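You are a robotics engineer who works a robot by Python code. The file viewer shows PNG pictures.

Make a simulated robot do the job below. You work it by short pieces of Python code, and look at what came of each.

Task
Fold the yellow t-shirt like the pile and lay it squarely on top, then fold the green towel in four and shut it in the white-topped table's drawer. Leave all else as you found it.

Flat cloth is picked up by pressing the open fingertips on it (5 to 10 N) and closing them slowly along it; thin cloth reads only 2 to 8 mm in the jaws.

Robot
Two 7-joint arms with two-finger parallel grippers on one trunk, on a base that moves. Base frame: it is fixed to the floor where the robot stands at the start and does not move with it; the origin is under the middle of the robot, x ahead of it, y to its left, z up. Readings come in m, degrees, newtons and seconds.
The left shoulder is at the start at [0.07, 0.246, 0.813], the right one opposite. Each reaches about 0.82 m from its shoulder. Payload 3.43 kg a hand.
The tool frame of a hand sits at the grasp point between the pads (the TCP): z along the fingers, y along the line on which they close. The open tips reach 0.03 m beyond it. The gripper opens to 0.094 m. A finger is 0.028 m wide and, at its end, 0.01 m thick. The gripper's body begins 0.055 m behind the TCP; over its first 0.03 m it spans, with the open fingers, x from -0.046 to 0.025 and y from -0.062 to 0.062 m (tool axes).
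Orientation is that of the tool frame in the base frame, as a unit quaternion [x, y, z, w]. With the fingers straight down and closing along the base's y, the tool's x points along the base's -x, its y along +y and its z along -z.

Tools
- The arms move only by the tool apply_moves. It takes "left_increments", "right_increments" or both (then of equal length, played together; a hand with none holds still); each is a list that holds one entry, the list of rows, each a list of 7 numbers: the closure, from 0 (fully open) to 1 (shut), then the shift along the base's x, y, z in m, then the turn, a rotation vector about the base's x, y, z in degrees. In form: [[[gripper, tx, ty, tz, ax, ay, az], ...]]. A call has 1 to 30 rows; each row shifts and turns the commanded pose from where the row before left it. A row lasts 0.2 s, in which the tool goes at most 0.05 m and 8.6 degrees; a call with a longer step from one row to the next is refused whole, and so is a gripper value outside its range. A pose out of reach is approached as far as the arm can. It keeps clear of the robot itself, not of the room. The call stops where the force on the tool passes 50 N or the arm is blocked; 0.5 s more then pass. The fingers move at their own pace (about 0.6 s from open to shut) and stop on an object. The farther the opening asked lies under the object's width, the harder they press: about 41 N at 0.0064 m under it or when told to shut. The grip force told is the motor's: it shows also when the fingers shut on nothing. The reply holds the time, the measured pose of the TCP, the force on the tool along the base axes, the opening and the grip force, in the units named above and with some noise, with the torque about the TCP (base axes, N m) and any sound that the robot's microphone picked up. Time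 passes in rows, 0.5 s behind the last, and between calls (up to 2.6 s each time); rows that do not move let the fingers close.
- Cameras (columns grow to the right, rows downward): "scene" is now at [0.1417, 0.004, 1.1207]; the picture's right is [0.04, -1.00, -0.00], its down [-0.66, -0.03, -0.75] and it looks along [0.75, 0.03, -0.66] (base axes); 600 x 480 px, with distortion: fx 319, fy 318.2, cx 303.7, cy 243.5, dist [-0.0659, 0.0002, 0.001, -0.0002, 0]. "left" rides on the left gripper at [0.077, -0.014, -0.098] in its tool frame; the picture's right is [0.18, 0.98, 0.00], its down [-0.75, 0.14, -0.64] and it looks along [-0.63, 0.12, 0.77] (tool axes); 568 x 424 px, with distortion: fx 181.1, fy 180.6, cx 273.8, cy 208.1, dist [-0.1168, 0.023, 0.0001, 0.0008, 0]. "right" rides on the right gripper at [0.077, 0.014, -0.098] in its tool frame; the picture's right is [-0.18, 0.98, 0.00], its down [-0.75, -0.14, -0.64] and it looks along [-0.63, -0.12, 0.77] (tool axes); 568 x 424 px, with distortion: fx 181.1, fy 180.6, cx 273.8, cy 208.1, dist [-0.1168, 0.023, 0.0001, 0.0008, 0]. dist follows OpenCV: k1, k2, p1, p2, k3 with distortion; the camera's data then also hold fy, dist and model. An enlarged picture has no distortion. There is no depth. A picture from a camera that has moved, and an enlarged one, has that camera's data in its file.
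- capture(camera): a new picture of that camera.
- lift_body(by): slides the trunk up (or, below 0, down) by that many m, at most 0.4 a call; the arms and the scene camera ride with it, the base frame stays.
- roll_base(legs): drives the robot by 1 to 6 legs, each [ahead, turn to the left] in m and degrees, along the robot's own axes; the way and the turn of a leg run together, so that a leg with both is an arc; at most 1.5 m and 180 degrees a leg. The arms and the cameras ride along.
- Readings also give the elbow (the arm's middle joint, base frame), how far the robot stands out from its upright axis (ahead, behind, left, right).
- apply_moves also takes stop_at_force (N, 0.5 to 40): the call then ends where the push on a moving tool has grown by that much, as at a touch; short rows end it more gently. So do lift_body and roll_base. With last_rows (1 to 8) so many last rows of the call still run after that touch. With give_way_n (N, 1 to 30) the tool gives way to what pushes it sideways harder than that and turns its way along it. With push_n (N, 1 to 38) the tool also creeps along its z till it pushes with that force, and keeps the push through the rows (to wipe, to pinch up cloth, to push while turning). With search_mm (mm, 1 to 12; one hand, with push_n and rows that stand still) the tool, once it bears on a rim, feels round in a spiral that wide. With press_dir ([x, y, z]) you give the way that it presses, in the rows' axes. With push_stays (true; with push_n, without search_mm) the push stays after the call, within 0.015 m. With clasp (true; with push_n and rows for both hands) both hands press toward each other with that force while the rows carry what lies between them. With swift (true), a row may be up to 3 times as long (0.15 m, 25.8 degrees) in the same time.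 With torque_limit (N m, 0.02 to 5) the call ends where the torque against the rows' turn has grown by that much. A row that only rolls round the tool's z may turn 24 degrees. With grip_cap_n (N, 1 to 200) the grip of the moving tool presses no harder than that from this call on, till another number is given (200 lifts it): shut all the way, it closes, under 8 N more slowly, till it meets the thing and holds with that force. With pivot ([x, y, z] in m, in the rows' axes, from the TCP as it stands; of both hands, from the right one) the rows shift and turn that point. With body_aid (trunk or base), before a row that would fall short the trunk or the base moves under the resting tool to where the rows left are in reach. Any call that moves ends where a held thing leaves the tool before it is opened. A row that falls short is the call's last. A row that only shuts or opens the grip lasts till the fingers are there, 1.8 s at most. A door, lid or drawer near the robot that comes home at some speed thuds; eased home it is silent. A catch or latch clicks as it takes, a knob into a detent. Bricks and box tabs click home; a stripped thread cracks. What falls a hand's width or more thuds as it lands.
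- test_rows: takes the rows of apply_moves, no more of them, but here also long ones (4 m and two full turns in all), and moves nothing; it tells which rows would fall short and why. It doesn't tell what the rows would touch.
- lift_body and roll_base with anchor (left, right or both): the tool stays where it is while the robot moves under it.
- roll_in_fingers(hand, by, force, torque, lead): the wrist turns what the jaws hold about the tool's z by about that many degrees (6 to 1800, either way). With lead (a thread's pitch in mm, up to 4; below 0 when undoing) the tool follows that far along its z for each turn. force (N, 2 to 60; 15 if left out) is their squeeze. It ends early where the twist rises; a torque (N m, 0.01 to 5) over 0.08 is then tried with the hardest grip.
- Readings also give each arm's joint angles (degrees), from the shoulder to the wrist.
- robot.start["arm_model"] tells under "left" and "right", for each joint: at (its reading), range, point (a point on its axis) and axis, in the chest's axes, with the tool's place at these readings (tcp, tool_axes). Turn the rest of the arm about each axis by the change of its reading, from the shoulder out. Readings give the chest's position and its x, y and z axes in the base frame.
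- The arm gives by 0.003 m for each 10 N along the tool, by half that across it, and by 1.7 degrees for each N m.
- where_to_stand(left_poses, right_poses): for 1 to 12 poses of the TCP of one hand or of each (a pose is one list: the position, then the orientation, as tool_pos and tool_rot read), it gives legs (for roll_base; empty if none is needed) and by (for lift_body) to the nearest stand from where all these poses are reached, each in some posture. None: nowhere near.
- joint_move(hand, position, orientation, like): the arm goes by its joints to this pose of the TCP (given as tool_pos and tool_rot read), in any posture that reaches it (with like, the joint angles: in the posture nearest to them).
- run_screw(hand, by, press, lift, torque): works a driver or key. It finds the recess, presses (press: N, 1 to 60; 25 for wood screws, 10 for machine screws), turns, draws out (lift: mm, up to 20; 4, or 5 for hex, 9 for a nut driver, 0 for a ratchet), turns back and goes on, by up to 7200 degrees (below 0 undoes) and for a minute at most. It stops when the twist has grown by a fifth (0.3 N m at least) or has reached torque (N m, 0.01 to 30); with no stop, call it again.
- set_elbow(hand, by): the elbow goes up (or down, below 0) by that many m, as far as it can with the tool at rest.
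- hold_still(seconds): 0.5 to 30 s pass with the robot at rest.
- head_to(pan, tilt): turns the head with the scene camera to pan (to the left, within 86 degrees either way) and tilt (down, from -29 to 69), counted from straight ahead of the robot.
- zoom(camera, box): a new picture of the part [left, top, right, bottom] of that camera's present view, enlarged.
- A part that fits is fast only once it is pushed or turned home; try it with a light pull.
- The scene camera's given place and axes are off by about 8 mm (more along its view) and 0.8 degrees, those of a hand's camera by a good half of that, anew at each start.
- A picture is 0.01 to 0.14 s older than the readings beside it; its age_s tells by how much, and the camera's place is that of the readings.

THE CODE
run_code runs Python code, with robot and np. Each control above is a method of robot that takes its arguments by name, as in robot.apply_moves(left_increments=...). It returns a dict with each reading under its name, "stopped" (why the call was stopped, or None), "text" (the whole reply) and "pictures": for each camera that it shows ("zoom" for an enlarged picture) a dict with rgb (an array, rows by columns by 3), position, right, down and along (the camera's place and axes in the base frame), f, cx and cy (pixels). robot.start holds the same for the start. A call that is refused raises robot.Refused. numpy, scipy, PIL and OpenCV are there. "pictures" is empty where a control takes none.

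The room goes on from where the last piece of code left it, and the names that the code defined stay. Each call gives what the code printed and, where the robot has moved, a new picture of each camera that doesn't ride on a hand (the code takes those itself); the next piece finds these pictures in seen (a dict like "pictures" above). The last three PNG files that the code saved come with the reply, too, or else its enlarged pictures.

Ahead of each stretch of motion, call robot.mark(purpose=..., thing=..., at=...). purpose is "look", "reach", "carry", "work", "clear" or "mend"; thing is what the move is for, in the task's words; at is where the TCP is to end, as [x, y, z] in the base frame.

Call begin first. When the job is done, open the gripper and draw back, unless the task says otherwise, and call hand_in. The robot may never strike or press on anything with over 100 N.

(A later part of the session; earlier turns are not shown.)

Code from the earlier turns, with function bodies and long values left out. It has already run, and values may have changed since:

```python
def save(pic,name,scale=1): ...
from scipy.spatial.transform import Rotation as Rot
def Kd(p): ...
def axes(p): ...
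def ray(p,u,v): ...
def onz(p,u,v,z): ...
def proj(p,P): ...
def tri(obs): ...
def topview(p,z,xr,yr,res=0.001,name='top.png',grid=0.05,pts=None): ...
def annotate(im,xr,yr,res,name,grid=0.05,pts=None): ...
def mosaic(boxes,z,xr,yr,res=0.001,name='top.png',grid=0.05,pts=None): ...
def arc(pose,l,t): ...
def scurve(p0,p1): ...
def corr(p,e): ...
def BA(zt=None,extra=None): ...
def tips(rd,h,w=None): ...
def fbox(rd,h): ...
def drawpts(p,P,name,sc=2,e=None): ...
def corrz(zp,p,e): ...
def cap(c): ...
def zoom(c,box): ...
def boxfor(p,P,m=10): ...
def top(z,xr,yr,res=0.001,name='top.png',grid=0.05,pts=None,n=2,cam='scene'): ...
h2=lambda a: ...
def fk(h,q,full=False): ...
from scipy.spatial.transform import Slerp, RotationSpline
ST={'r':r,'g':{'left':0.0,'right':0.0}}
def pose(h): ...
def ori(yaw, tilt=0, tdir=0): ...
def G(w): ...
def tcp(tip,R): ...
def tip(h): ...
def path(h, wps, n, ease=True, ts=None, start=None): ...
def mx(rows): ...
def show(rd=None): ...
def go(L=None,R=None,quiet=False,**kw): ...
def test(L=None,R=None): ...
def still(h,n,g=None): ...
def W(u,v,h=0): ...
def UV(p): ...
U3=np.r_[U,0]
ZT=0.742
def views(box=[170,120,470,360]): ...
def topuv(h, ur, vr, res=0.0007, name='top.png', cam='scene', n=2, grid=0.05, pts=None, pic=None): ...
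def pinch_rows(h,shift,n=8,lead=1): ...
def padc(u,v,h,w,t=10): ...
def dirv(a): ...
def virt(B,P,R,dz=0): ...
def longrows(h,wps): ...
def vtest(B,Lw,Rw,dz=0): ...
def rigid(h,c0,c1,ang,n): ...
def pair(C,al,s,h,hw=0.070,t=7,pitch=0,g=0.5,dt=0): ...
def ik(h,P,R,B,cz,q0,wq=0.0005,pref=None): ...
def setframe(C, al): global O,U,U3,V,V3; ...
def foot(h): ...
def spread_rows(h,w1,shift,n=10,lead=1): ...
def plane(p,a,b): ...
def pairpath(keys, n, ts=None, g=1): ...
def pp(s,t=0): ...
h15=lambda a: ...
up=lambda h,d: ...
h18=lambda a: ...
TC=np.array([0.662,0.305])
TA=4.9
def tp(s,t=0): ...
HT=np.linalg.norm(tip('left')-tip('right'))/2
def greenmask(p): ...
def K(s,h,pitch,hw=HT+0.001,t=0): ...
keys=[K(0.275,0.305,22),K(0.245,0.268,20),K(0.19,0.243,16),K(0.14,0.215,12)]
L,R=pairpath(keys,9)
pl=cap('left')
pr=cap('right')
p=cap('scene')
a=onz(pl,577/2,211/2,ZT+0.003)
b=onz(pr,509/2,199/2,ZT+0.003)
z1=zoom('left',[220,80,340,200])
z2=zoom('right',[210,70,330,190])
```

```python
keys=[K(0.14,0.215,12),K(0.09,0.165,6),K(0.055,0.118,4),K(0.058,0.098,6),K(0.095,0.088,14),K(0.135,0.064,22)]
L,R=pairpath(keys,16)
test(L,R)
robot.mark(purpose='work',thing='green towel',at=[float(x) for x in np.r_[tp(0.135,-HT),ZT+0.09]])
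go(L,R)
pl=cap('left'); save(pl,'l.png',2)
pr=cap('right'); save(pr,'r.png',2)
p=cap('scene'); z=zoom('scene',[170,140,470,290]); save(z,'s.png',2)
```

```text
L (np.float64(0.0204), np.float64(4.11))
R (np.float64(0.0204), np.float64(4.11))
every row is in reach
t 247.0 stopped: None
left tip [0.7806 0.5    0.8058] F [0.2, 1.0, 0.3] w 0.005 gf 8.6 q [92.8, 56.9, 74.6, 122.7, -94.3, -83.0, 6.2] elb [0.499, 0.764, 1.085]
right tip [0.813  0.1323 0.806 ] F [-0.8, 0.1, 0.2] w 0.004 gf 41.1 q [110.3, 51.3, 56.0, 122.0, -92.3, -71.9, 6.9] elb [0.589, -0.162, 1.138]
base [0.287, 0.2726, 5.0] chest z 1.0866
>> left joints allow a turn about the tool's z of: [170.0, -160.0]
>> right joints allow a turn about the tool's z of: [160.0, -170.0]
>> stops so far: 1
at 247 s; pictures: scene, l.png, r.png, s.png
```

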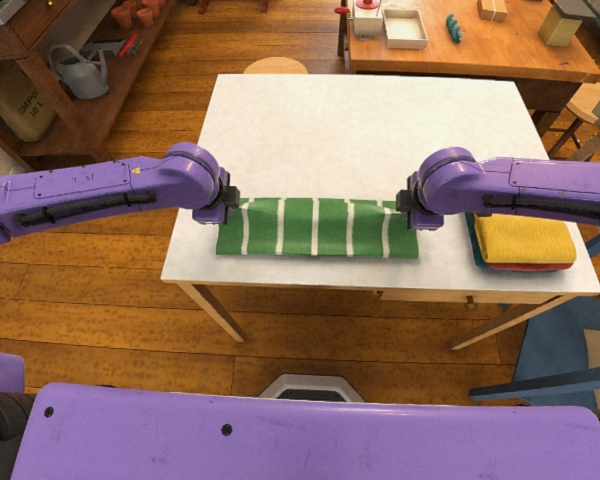

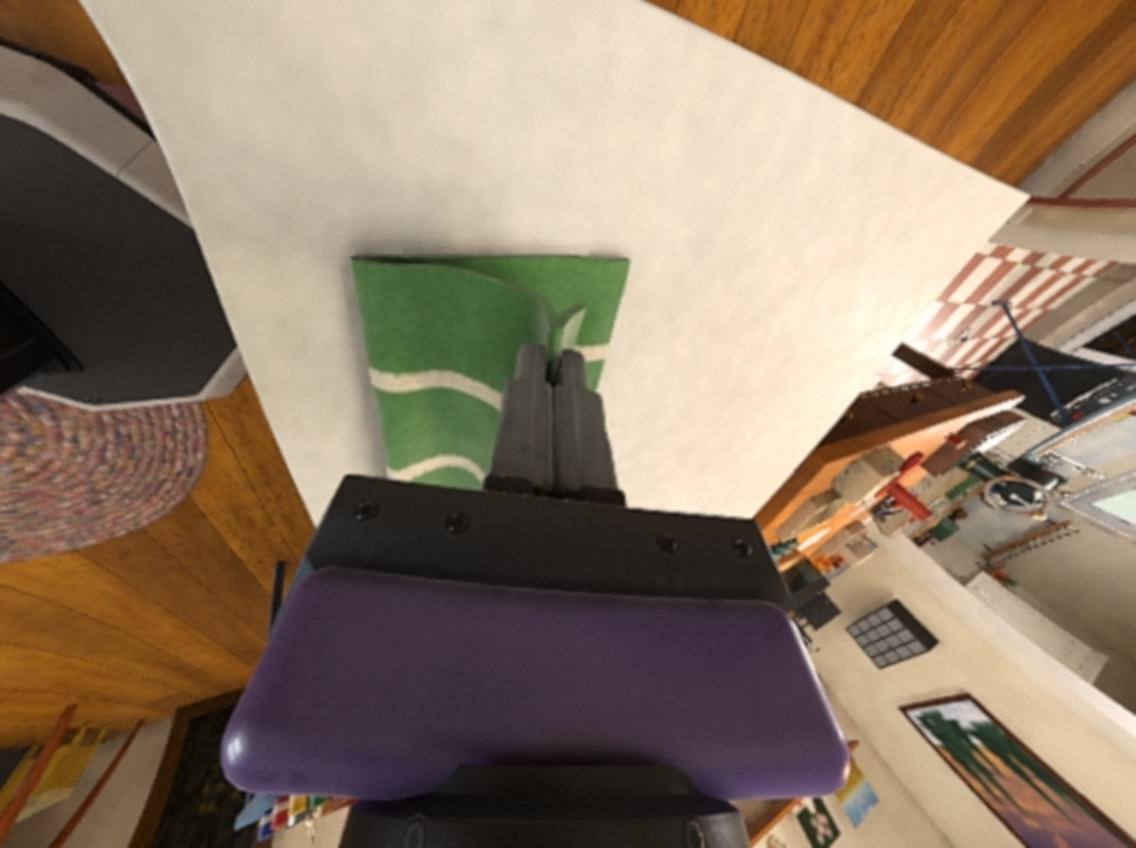

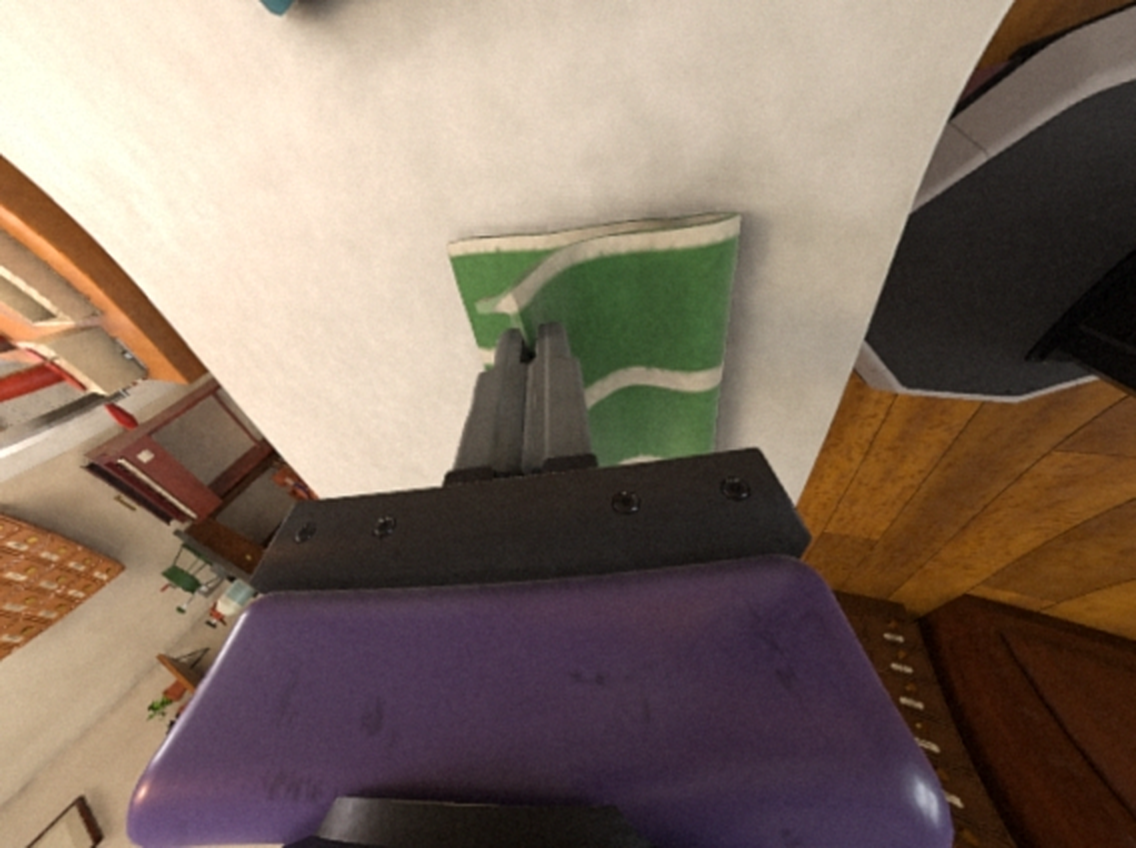

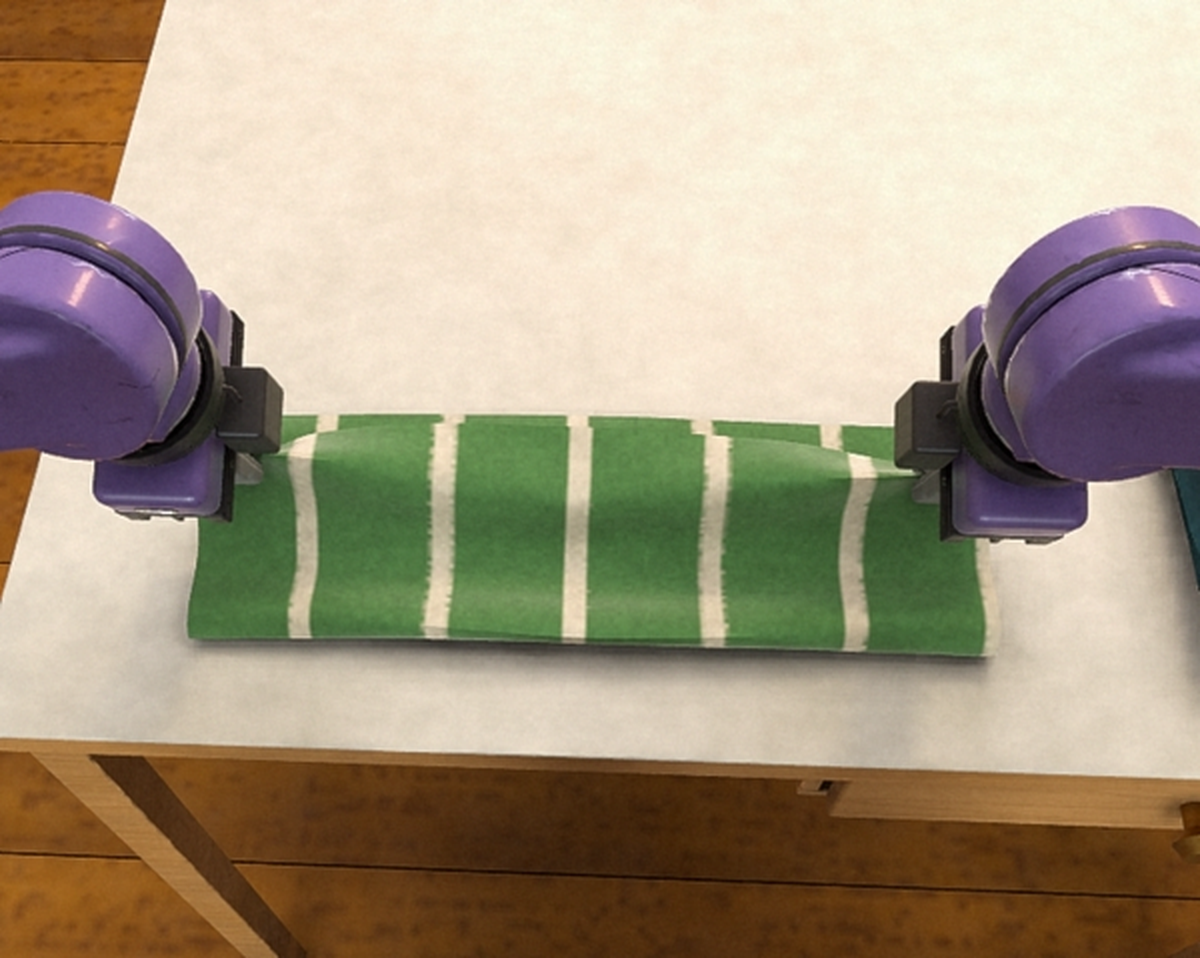

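```python
print('L far',UV(onz(pl,629/2,259/2,ZT+0.003)),'fold',UV(onz(pl,353/2,257/2,ZT+0.010)))
print('R far',UV(onz(pr,448/2,244/2,ZT+0.003)),'fold',UV(onz(pr,741/2,213/2,ZT+0.010)))
for u,v in [(190,638),(575,642),(995,657)]:
    print('scene fold',UV(onz(z,u/2,v/2,ZT+0.012)))
for u,v in [(330,415),(580,417),(830,426)]:
    print('scene far',UV(onz(z,u/2,v/2,ZT+0.003)))
print(UV(tip('left')),UV(tip('right')))
z1=zoom('left',[160,100,340,235]); save(z1,'zl.png',2)
z2=zoom('right',[210,90,390,225]); save(z2,'zr.png',2)
```

```text
L far [0.203  0.2144] fold [0.0575 0.2119]
R far [ 0.2138 -0.2191] fold [ 0.0647 -0.2228]
scene fold [0.0538 0.2073]
scene fold [ 0.0589 -0.0002]
scene fold [ 0.0582 -0.2221]
scene far [0.2096 0.1516]
scene far [0.2129 0.0011]
scene far [ 0.2111 -0.1475]
[0.1348 0.1842] [ 0.1357 -0.185 ]
at 247 s; pictures: zl.png, zr.png
```

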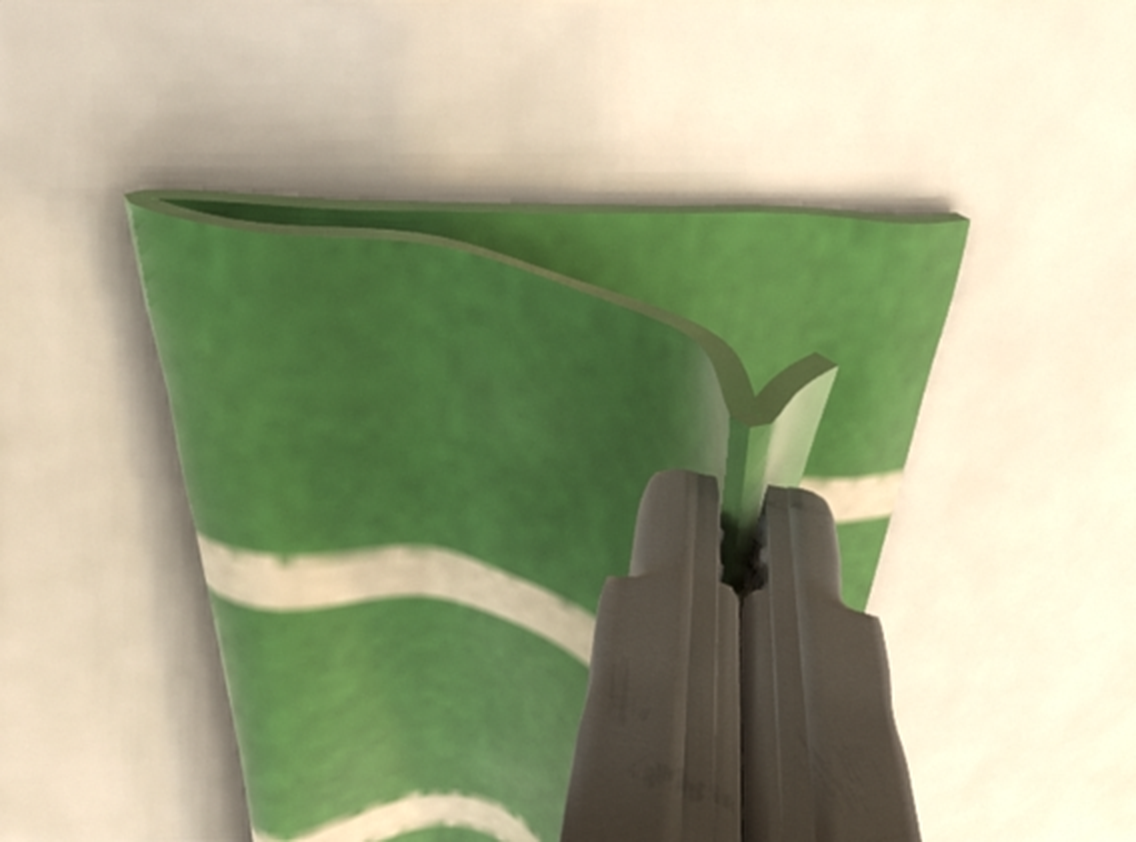

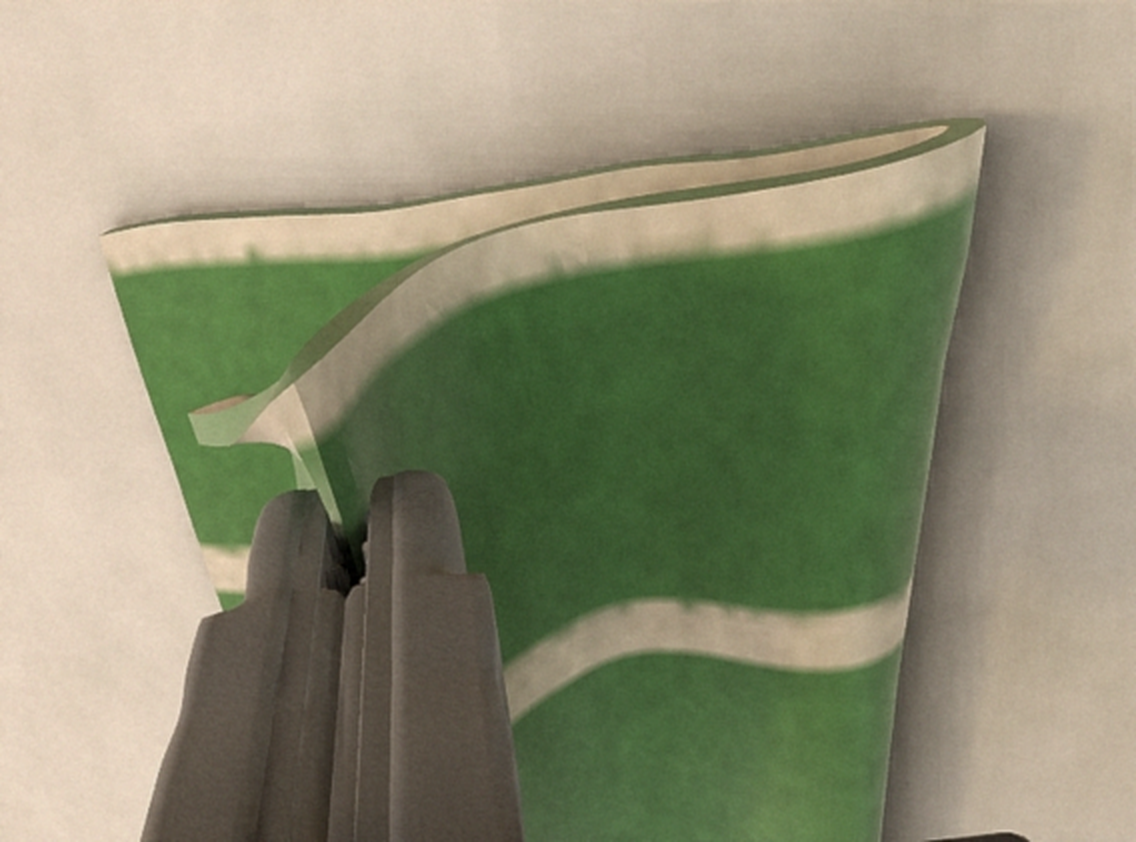

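```python
def K2(s,h,pitch,da=0,hw=HT+0.001,t=0,dt=0): return (*tp(s,dt),h,TA+da,pitch,hw,t)
keys=[K2(0.135,0.064,22),K2(0.155,0.050,17,0.8,dt=-0.001),K2(0.164,0.030,9,1.2,dt=-0.002),K2(0.165,0.008,0,1.3,dt=-0.002)]
L,R=pairpath(keys,8)
test(L,R)
robot.mark(purpose='work',thing='green towel',at=[float(x) for x in np.r_[tp(0.169,-HT),ZT+0.037]])
go(L,R,stop_at_force=8)
pl=cap('left'); pr=cap('right')
z1=zoom('left',[150,100,350,250]); save(z1,'zl.png',2)
z2=zoom('right',[200,90,400,240]); save(z2,'zr.png',2)
z=zoom('scene',[170,140,470,290]); save(z,'s.png',2)
```

```text
L (np.float64(0.0113), np.float64(4.26))
R (np.float64(0.0119), np.float64(4.26))
every row is in reach
t 250.8 stopped: None
left tip [0.8069 0.5011 0.7509] F [0.2, 0.0, 1.4] w 0.0049 gf 8.6 q [88.2, 43.1, 75.2, 95.1, -68.3, -87.1, -10.3] elb [0.552, 0.718, 1.069]
right tip [0.8463 0.1336 0.7508] F [0.3, 0.3, 2.1] w 0.004 gf 41.2 q [99.7, 38.3, 59.9, 92.9, -62.5, -76.3, -18.3] elb [0.633, -0.107, 1.111]
base [0.287, 0.2726, 5.0] chest z 1.0871
>> left joints allow a turn about the tool's z of: [160.0, -260.0]
>> right joints allow a turn about the tool's z of: [260.0, -160.0]
>> stops so far: 1
at 251 s; pictures: scene, zl.png, zr.png, s.png
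```

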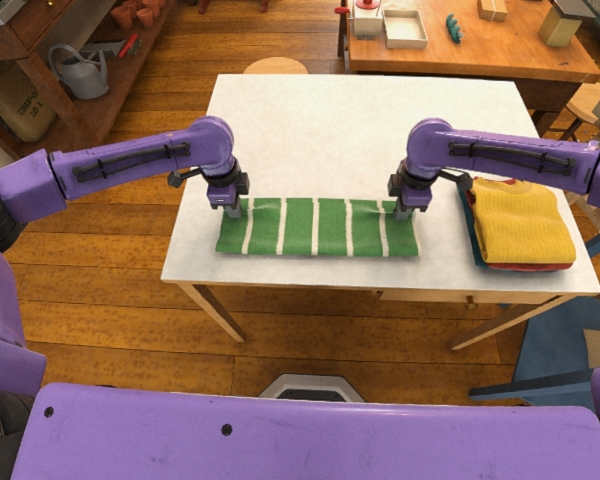

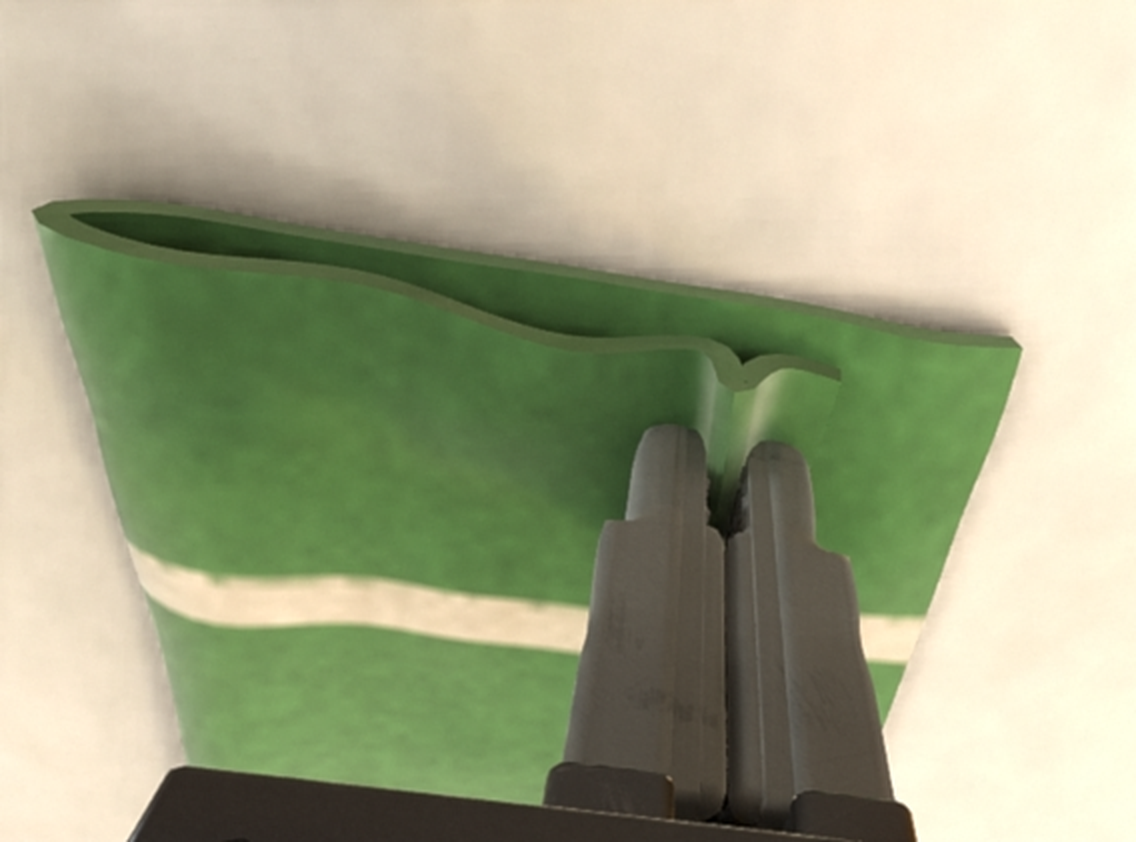

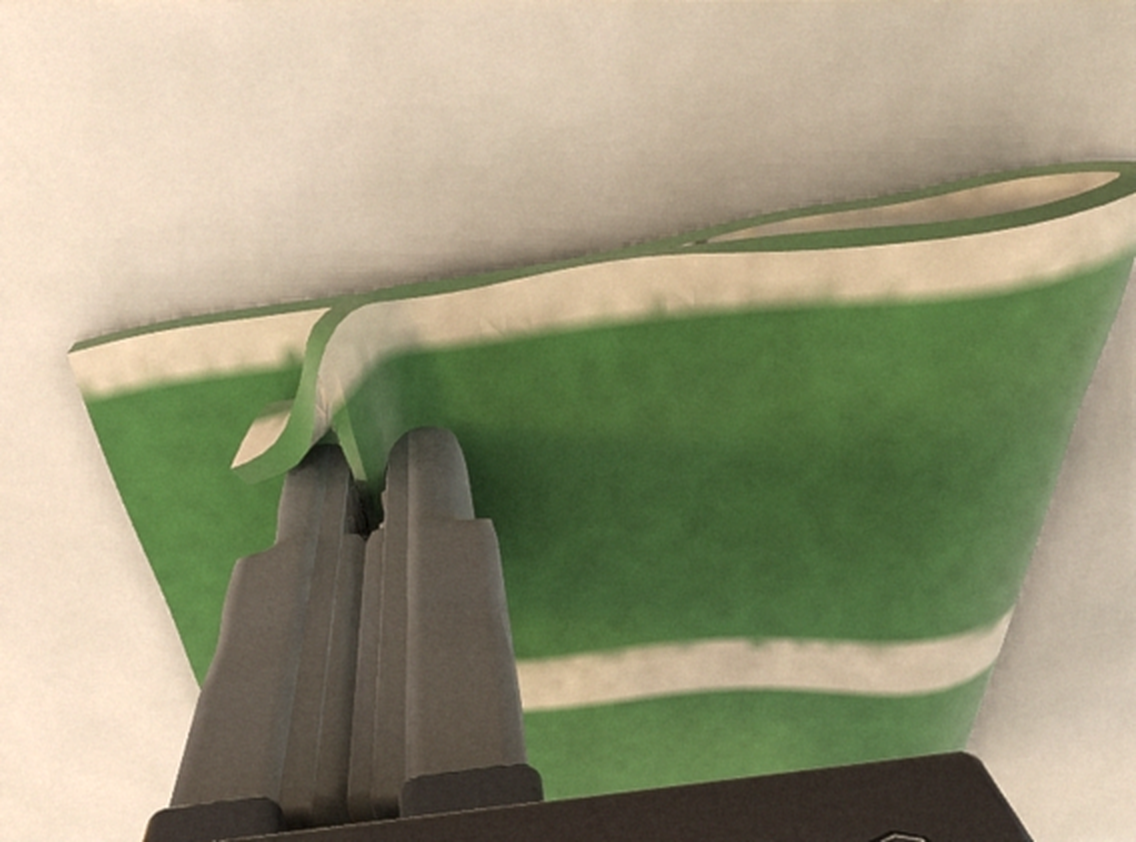

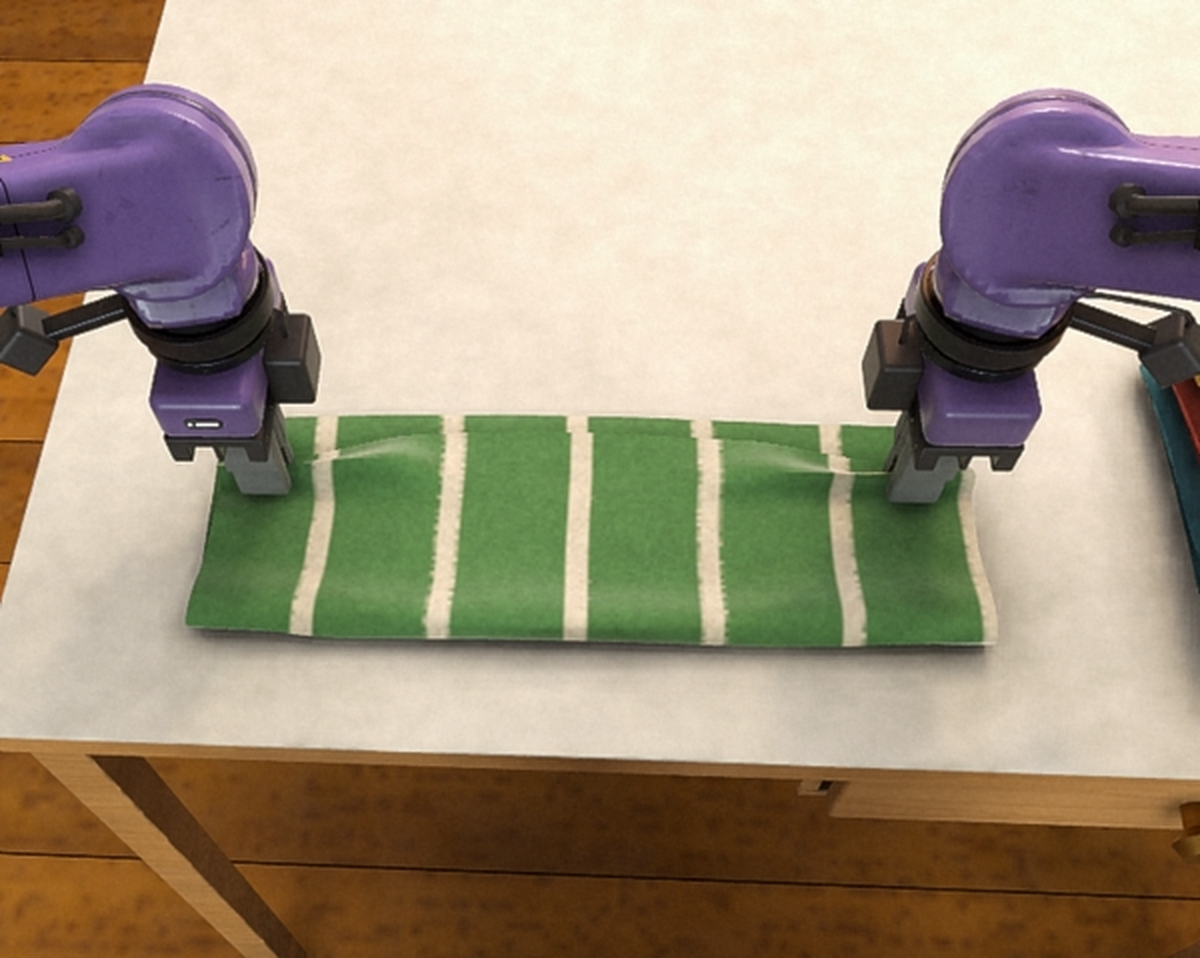

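```python
robot.mark(purpose='work',thing='green towel',at=[float(x) for x in pose('right')[0]+U3*0.017])
ST['g']['left']=G(0.005); ST['g']['right']=G(0.004)
L=spread_rows('left',0.036,U3*0.0165,n=7); R=spread_rows('right',0.038,U3*0.017,n=7)
go(L,R,push_n=3)
pl=cap('left'); pr=cap('right')
z1=zoom('left',[140,100,360,265]); save(z1,'zl.png',2)
z2=zoom('right',[190,90,410,255]); save(z2,'zr.png',2)
z=zoom('scene',[170,140,470,290]); save(z,'s.png',2)
```

```text
t 252.9 stopped: None
left tip [0.8223 0.5023 0.7494] F [-1.2, -0.1, 1.6] w 0.0364 gf 0.0 q [88.1, 40.4, 75.1, 90.2, -66.8, -87.4, -12.6] elb [0.56, 0.708, 1.069]
right tip [0.8627 0.1345 0.75  ] F [-0.8, 0.5, 1.8] w 0.0378 gf 0.0 q [98.8, 35.9, 60.3, 87.9, -60.3, -77.0, -21.0] elb [0.639, -0.096, 1.108]
base [0.287, 0.2726, 5.0] chest z 1.087
>> left joints allow a turn about the tool's z of: [160.0, -260.0]
>> right joints allow a turn about the tool's z of: [260.0, -150.0]
>> stops so far: 1
at 253 s; pictures: scene, zl.png, zr.png, s.png
```

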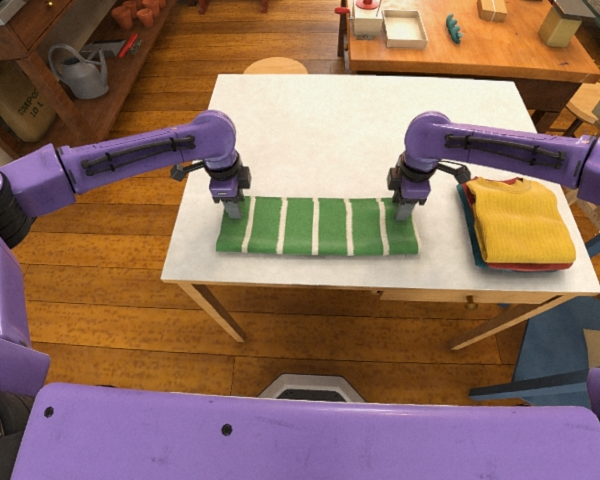

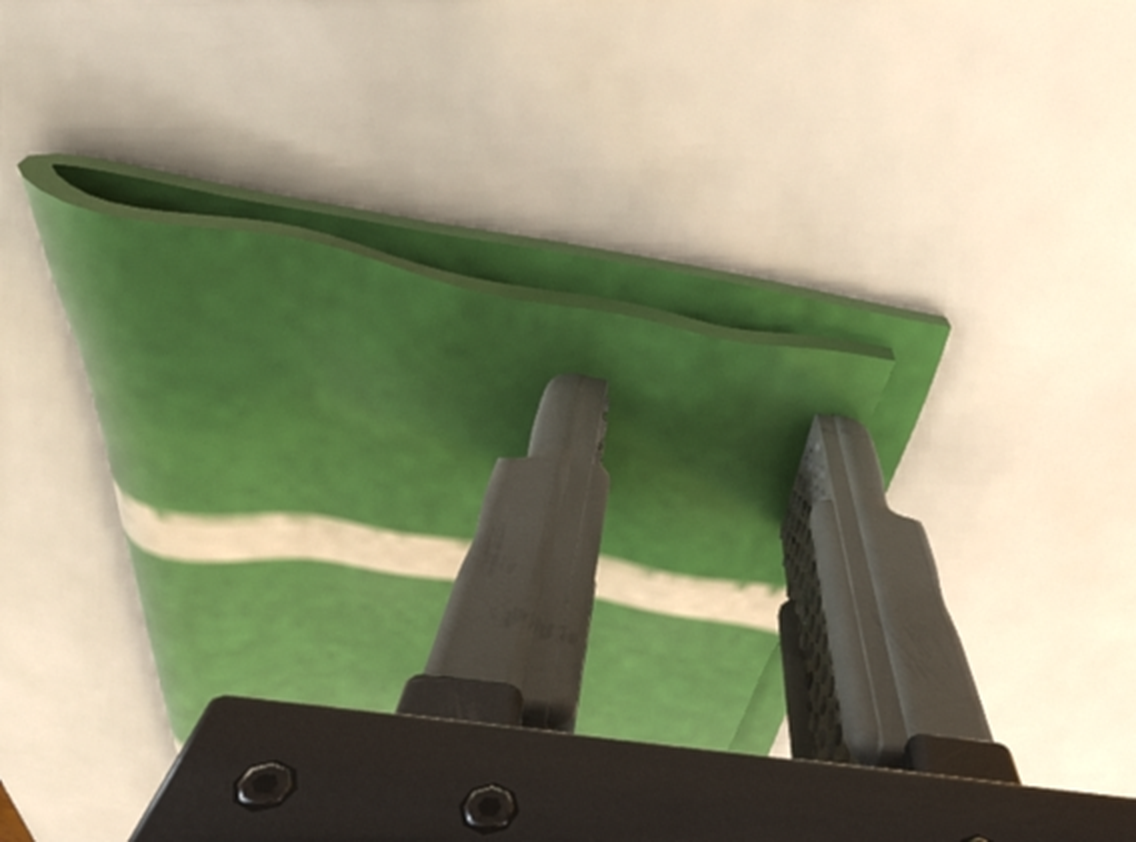

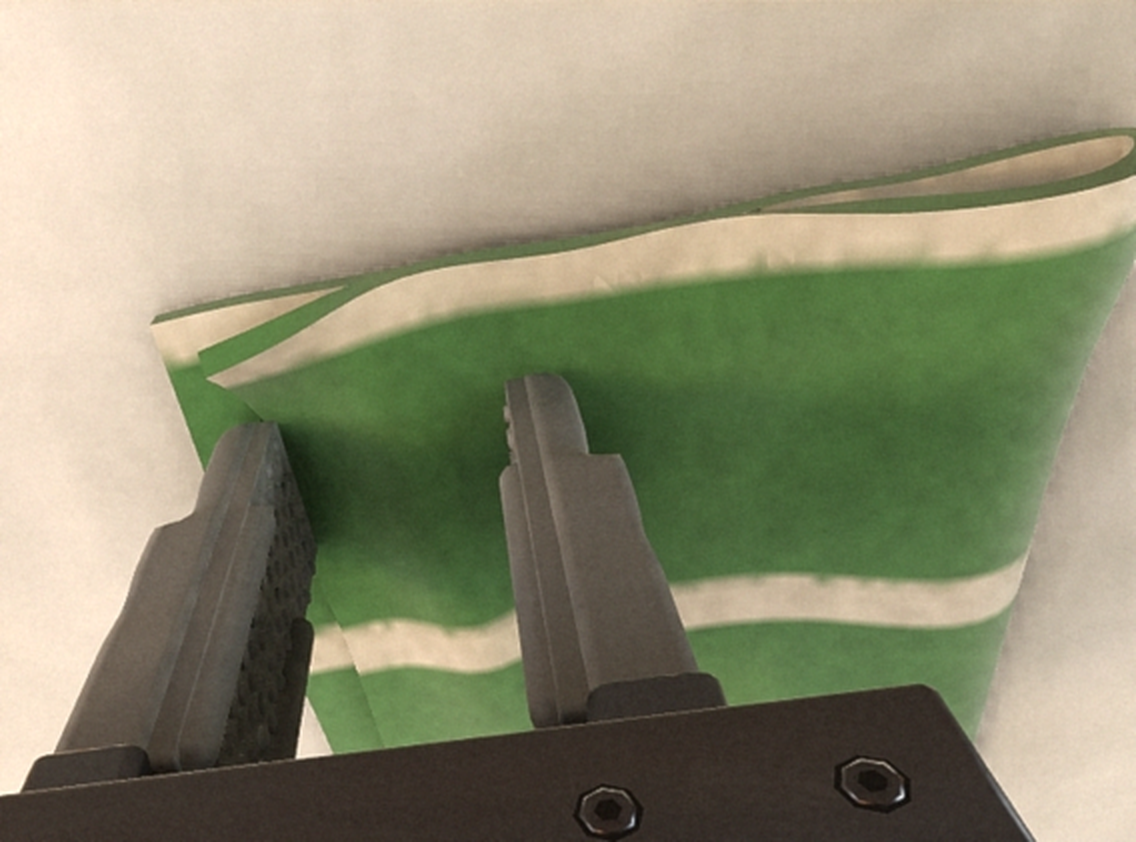

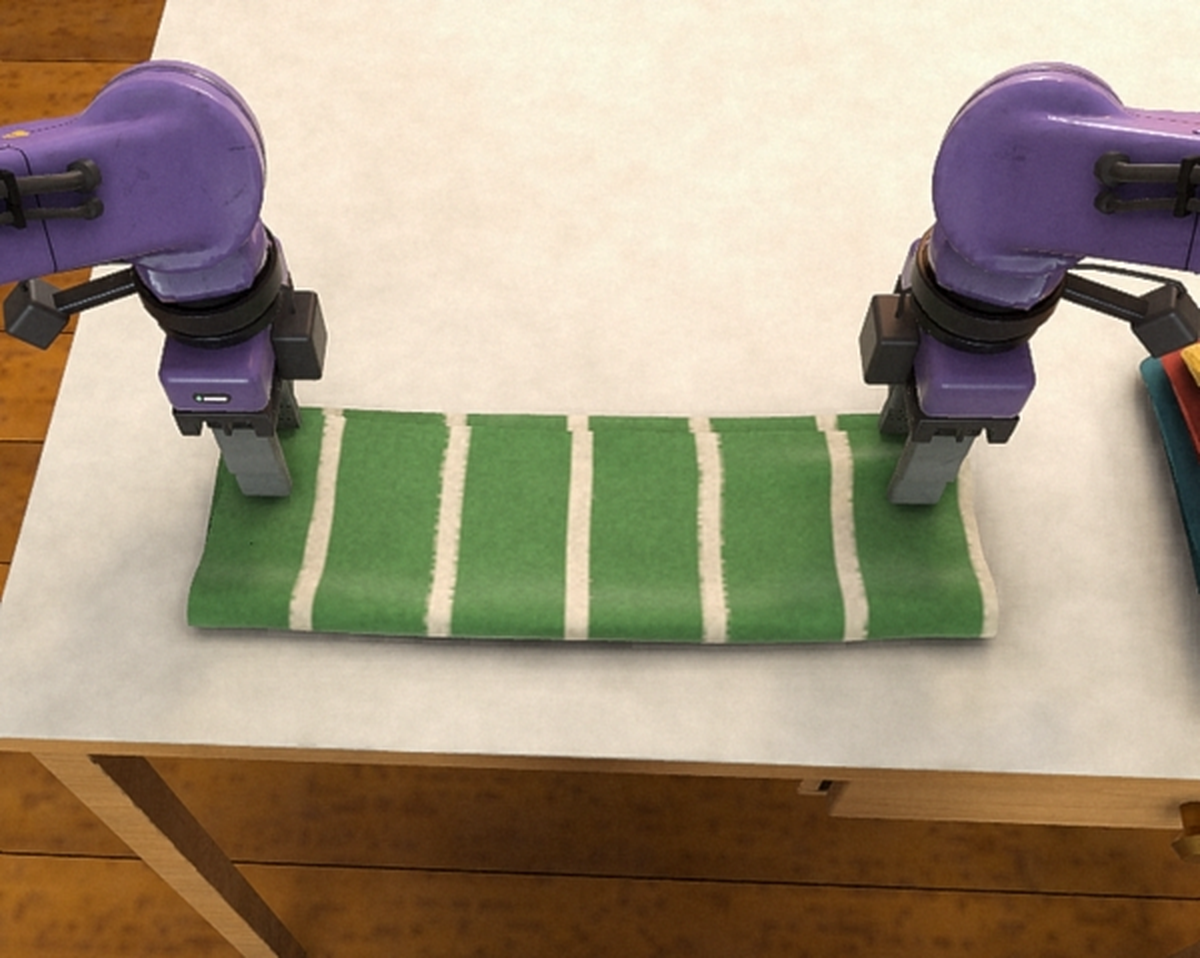

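```python
zk=zoom('scene',[365,265,600,345]); save(zk,'zk.png',2)
zk2=zoom('scene',[440,280,500,328]); save(zk2,'zk2.png',1)
KN=np.array([0.680,-0.047,0.669]); d=dirv(TA)
q0=np.array(ST['r']['right_joint angles'])
def poses():
    Rk=ori(TA,50,TA)
    return [('knob',KN+Rk.apply([0,0,0.015]),Rk),('pulled',KN-d*0.23+Rk.apply([0,0,0.015]),Rk),
            ('towel',np.r_[tp(0.137,-0.003),0.745],ori(TA)),('lifted',np.r_[tp(0.10,-0.05),1.0],ori(TA)),
            ('lay0',[0.565,0.10,0.86],ori(TA,10,TA+90)),('lay1',[0.585,-0.10,0.65],ori(TA,30,TA+90))]
for B in [(0.287,0.2726,5),(0.13,0.237,20),(0.15,0.24,20),(0.14,0.235,25)]:
    print(B); q=q0
    for n,P,R_ in poses():
        q,e,el=ik('right',P,R_,B,1.087,q,pref=35); print('  ',n,q,e,el)
```

```text
(0.287, 0.2726, 5)
   knob [160.  92. -44. 127. -50.  51. -77.] 0.0001 [ 0.413 -0.253  1.047]
   pulled [  64.   37.  -11.  130. -105.  150.  -79.] 0.0 [ 0.584 -0.13   0.957]
   towel [  72.   15.   93.   79.   41.  103. -148.] 0.0 [0.655 0.012 0.995]
   lifted [ 106.   26.   93.   94.   62.  122. -153.] 0.0 [ 0.648 -0.045  1.156]
   lay0 [ 159.   48.   16.  143.  108.   60. -146.] 0.0473 [ 0.494 -0.168  1.257]
   lay1 [ 169.   74.  -48.  122.   92.   25. -171.] 0.0533 [ 0.434 -0.247  1.136]
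(0.13, 0.237, 20)
   knob [167.  92. -42. 115. -34.  46. -74.] 0.0001 [ 0.393 -0.237  1.049]
   pulled [ 80.  36. -14. 133. -75. 131. -50.] 0.0 [ 0.548 -0.062  1.014]
   towel [  78.   14.   92.   42.   54.   96. -166.] 0.0 [0.559 0.087 1.02 ]
   lifted [ 107.   30.   85.   66.   59.  123. -171.] 0.0 [0.56  0.005 1.156]
   lay0 [ 101.   90.   77.  136.   64.   96. -148.] 0.0 [ 0.407 -0.232  1.08 ]
   lay1 [  53.  101.   80.  110.   90.   39. -171.] 0.0595 [ 0.357 -0.251  1.093]
(0.15, 0.24, 20)
   knob [ 60.  91.  62. 118. -38.  49. -70.] 0.0 [ 0.411 -0.236  1.058]
   pulled [  3.  94.  79. 133. -85.  87. -63.] 0.0 [ 0.394 -0.243  1.071]
   towel [  74.   19.   99.   53.   45.  100. -162.] 0.0 [0.579 0.064 1.006]
   lifted [ 102.   33.   93.   73.   51.  129. -170.] 0.0 [ 0.583 -0.007  1.138]
   lay0 [  90.   93.   88.  140.   64.   95. -147.] 0.0001 [ 0.413 -0.236  1.08 ]
   lay1 [  51.  103.   80.  113.   90.   37. -171.] 0.0587 [ 0.369 -0.25   1.101]
(0.14, 0.235, 25)
   knob [107.  36. -20. 118. -45.  78. -18.] 0.0 [ 0.588 -0.024  1.122]
   pulled [ 71.  35. -13. 132. -82. 145. -55.] 0.0 [ 0.571 -0.027  0.978]
   towel [  76.   27.   94.   58.   51.   97. -158.] 0.0 [0.591 0.056 1.016]
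   lifted [ 100.   40.   97.   77.   46.  132. -171.] 0.0 [ 0.59  -0.009  1.127]
   lay0 [  88.  101.   89.  142.   64.   95. -148.] 0.0001 [ 0.407 -0.232  1.081]
   lay1 [  59.  108.   70.  113.   90.   35. -171.] 0.0613 [ 0.372 -0.241  1.106]
at 253 s; pictures: zk.png, zk2.png
```

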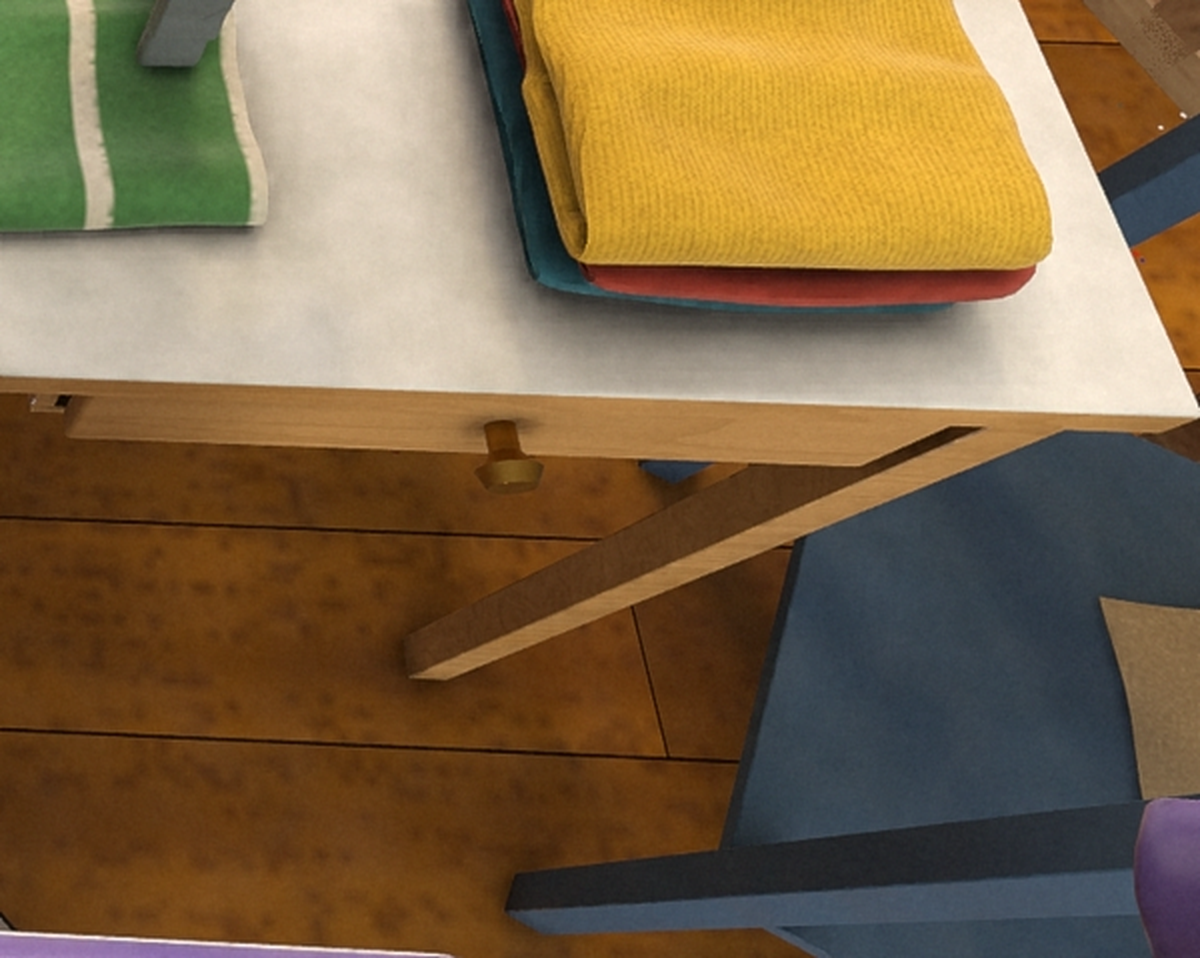

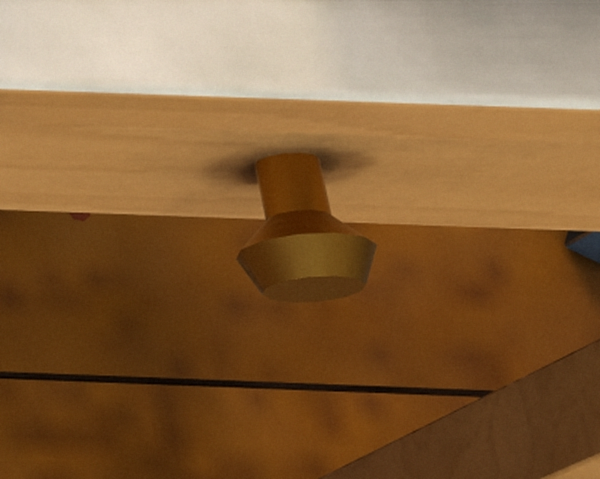

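```python
def iktrack(h,B,cz,start,wps,q,pref=35,m=6,pr=True):
    P0,R0=start; worst=0; minq2=99
    for n,P,R_ in wps:
        sl=Slerp([0,1],Rot.concatenate([R0,R_]))
        for k in range(1,m+1):
            q,e,el=ik(h,np.array(P0)+(np.array(P)-P0)*k/m,sl(k/m),B,cz,q,pref=pref); worst=max(worst,e); minq2=min(minq2,q[1])
        if pr: print('  ',n,q,e,el)
        P0,R0=np.array(P,float),R_
    print('  worst',worst,'min q2',minq2)
    return q
for Y,pit in [(TA,35),(TA+180,35),(TA+180,55)]:
  for B in [(0.14,0.24,20)]:
    Rk=ori(Y,pit,TA)
    wps=[('up',[0.70,0.09,0.86],ori(TA+90)),('pre',KN-d*0.06+[0,0,0.06],Rk),('knob',KN+Rk.apply([0,0,0.015]),Rk),('pulled',KN-d*0.23+Rk.apply([0,0,0.015]),Rk),
         ('mid',[0.55,0.05,0.85],ori(Y)),('towel',np.r_[tp(0.137,-0.003),0.745],ori(Y)),('lifted',np.r_[tp(0.10,-0.05),0.98],ori(Y)),
            ('lay0',[0.565,0.08,0.86],ori(Y,10,TA+90)),('lay1',[0.585,-0.10,0.65],ori(Y,30,TA+90))]
    print(Y,pit,B); iktrack('right',B,1.087,([0.70,0.09,0.86],ori(TA+90)),wps,q0)
```

```text
4.9 35 (0.14, 0.24, 20)
   up [150.  35.   7. 109. -30. -59. -38.] 0.0 [ 0.483 -0.071  1.273]
   pre [140.  35. -32. 137. -37.  48. -21.] 0.0 [ 0.507 -0.08   1.238]
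   knob [118.  35. -17. 116. -33.  44. -14.] 0.0 [ 0.554 -0.056  1.167]
   pulled [ 94.  35. -23. 139. -60. 101. -33.] 0.0 [ 0.568 -0.053  1.071]
   mid [ 169.   12.  -14.  142.  153.   30. -171.] 0.0016 [ 0.389 -0.001  1.353]
   towel [  79.   17.   87.   48.   58.   94. -161.] 0.0 [0.573 0.075 1.027]
   lifted [ 102.   33.   89.   72.   55.  123. -168.] 0.0 [ 0.573 -0.005  1.137]
   lay0 [  80.   96.   97.  139.   66.   95. -151.] 0.0001 [ 0.389 -0.241  1.085]
   lay1 [  52.  102.   80.  111.   90.   38. -171.] 0.0596 [ 0.363 -0.249  1.097]
  worst 0.0596 min q2 12.0
184.9 35 (0.14, 0.24, 20)
   up [150.  35.   7. 109. -30. -59. -38.] 0.0 [ 0.483 -0.071  1.273]
   pre [ 169.   61.  -44.  137. -163.  -41.  -51.] 0.0123 [ 0.422 -0.2    1.197]
   knob [ 139.   79.  -12.  116. -163.  -38.  -64.] 0.0001 [ 0.438 -0.217  1.099]
   pulled [ 169.   79.  -63.  143. -163.  -70.  -48.] 0.0627 [ 0.406 -0.233  1.107]
   mid [ 164.   -7.  -18.  142. -163.   31.  -31.] 0.0 [0.381 0.092 1.351]
   towel [ 101.  -22.  -27.   48. -163.   70.   -9.] 0.0 [0.514 0.216 1.108]
   lifted [ 140.  -22.  -22.   77. -163.   82.  -27.] 0.0287 [0.442 0.192 1.271]
   lay0 [ 166.    2.  -18.  139. -163.   35.  -35.] 0.0 [0.389 0.049 1.354]
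   lay1 [ 110.   35.  -35.   97. -133.   64. -108.] 0.0 [ 0.56  -0.063  1.135]
  worst 0.0627 min q2 -22.0
184.9 55 (0.14, 0.24, 20)
   up [150.  35.   7. 109. -30. -59. -38.] 0.0 [ 0.483 -0.071  1.273]
   pre [ 105.   12.  -28.  136. -163. -106.   52.] 0.0 [0.576 0.057 1.13 ]
   knob [  95.    8.  -24.  115. -163.  -91.   51.] 0.0001 [0.577 0.079 1.079]
   pulled [  73.   35.  -11.  130. -147. -147.   57.] 0.0 [ 0.55  -0.057  0.984]
   mid [  58.  -22. -104.  128. -163. -163.  171.] 0.15 [0.487 0.191 0.938]
   towel [  44.  -22. -140.   66. -163.  -99.  171.] 0.1597 [0.454 0.189 0.899]
   lifted [  59.  -22. -146.   86. -163. -131.  171.] 0.2138 [0.49  0.205 0.959]
   lay0 [  82.  -22.  -75.  134. -163. -163.  160.] 0.1529 [0.521 0.204 1.035]
   lay1 [  50.   -6.  -81.   97. -163. -149.  160.] 0.0 [0.498 0.107 0.891]
  worst 0.2138 min q2 -22.0
at 253 s; pictures: none, as the robot has not moved
```

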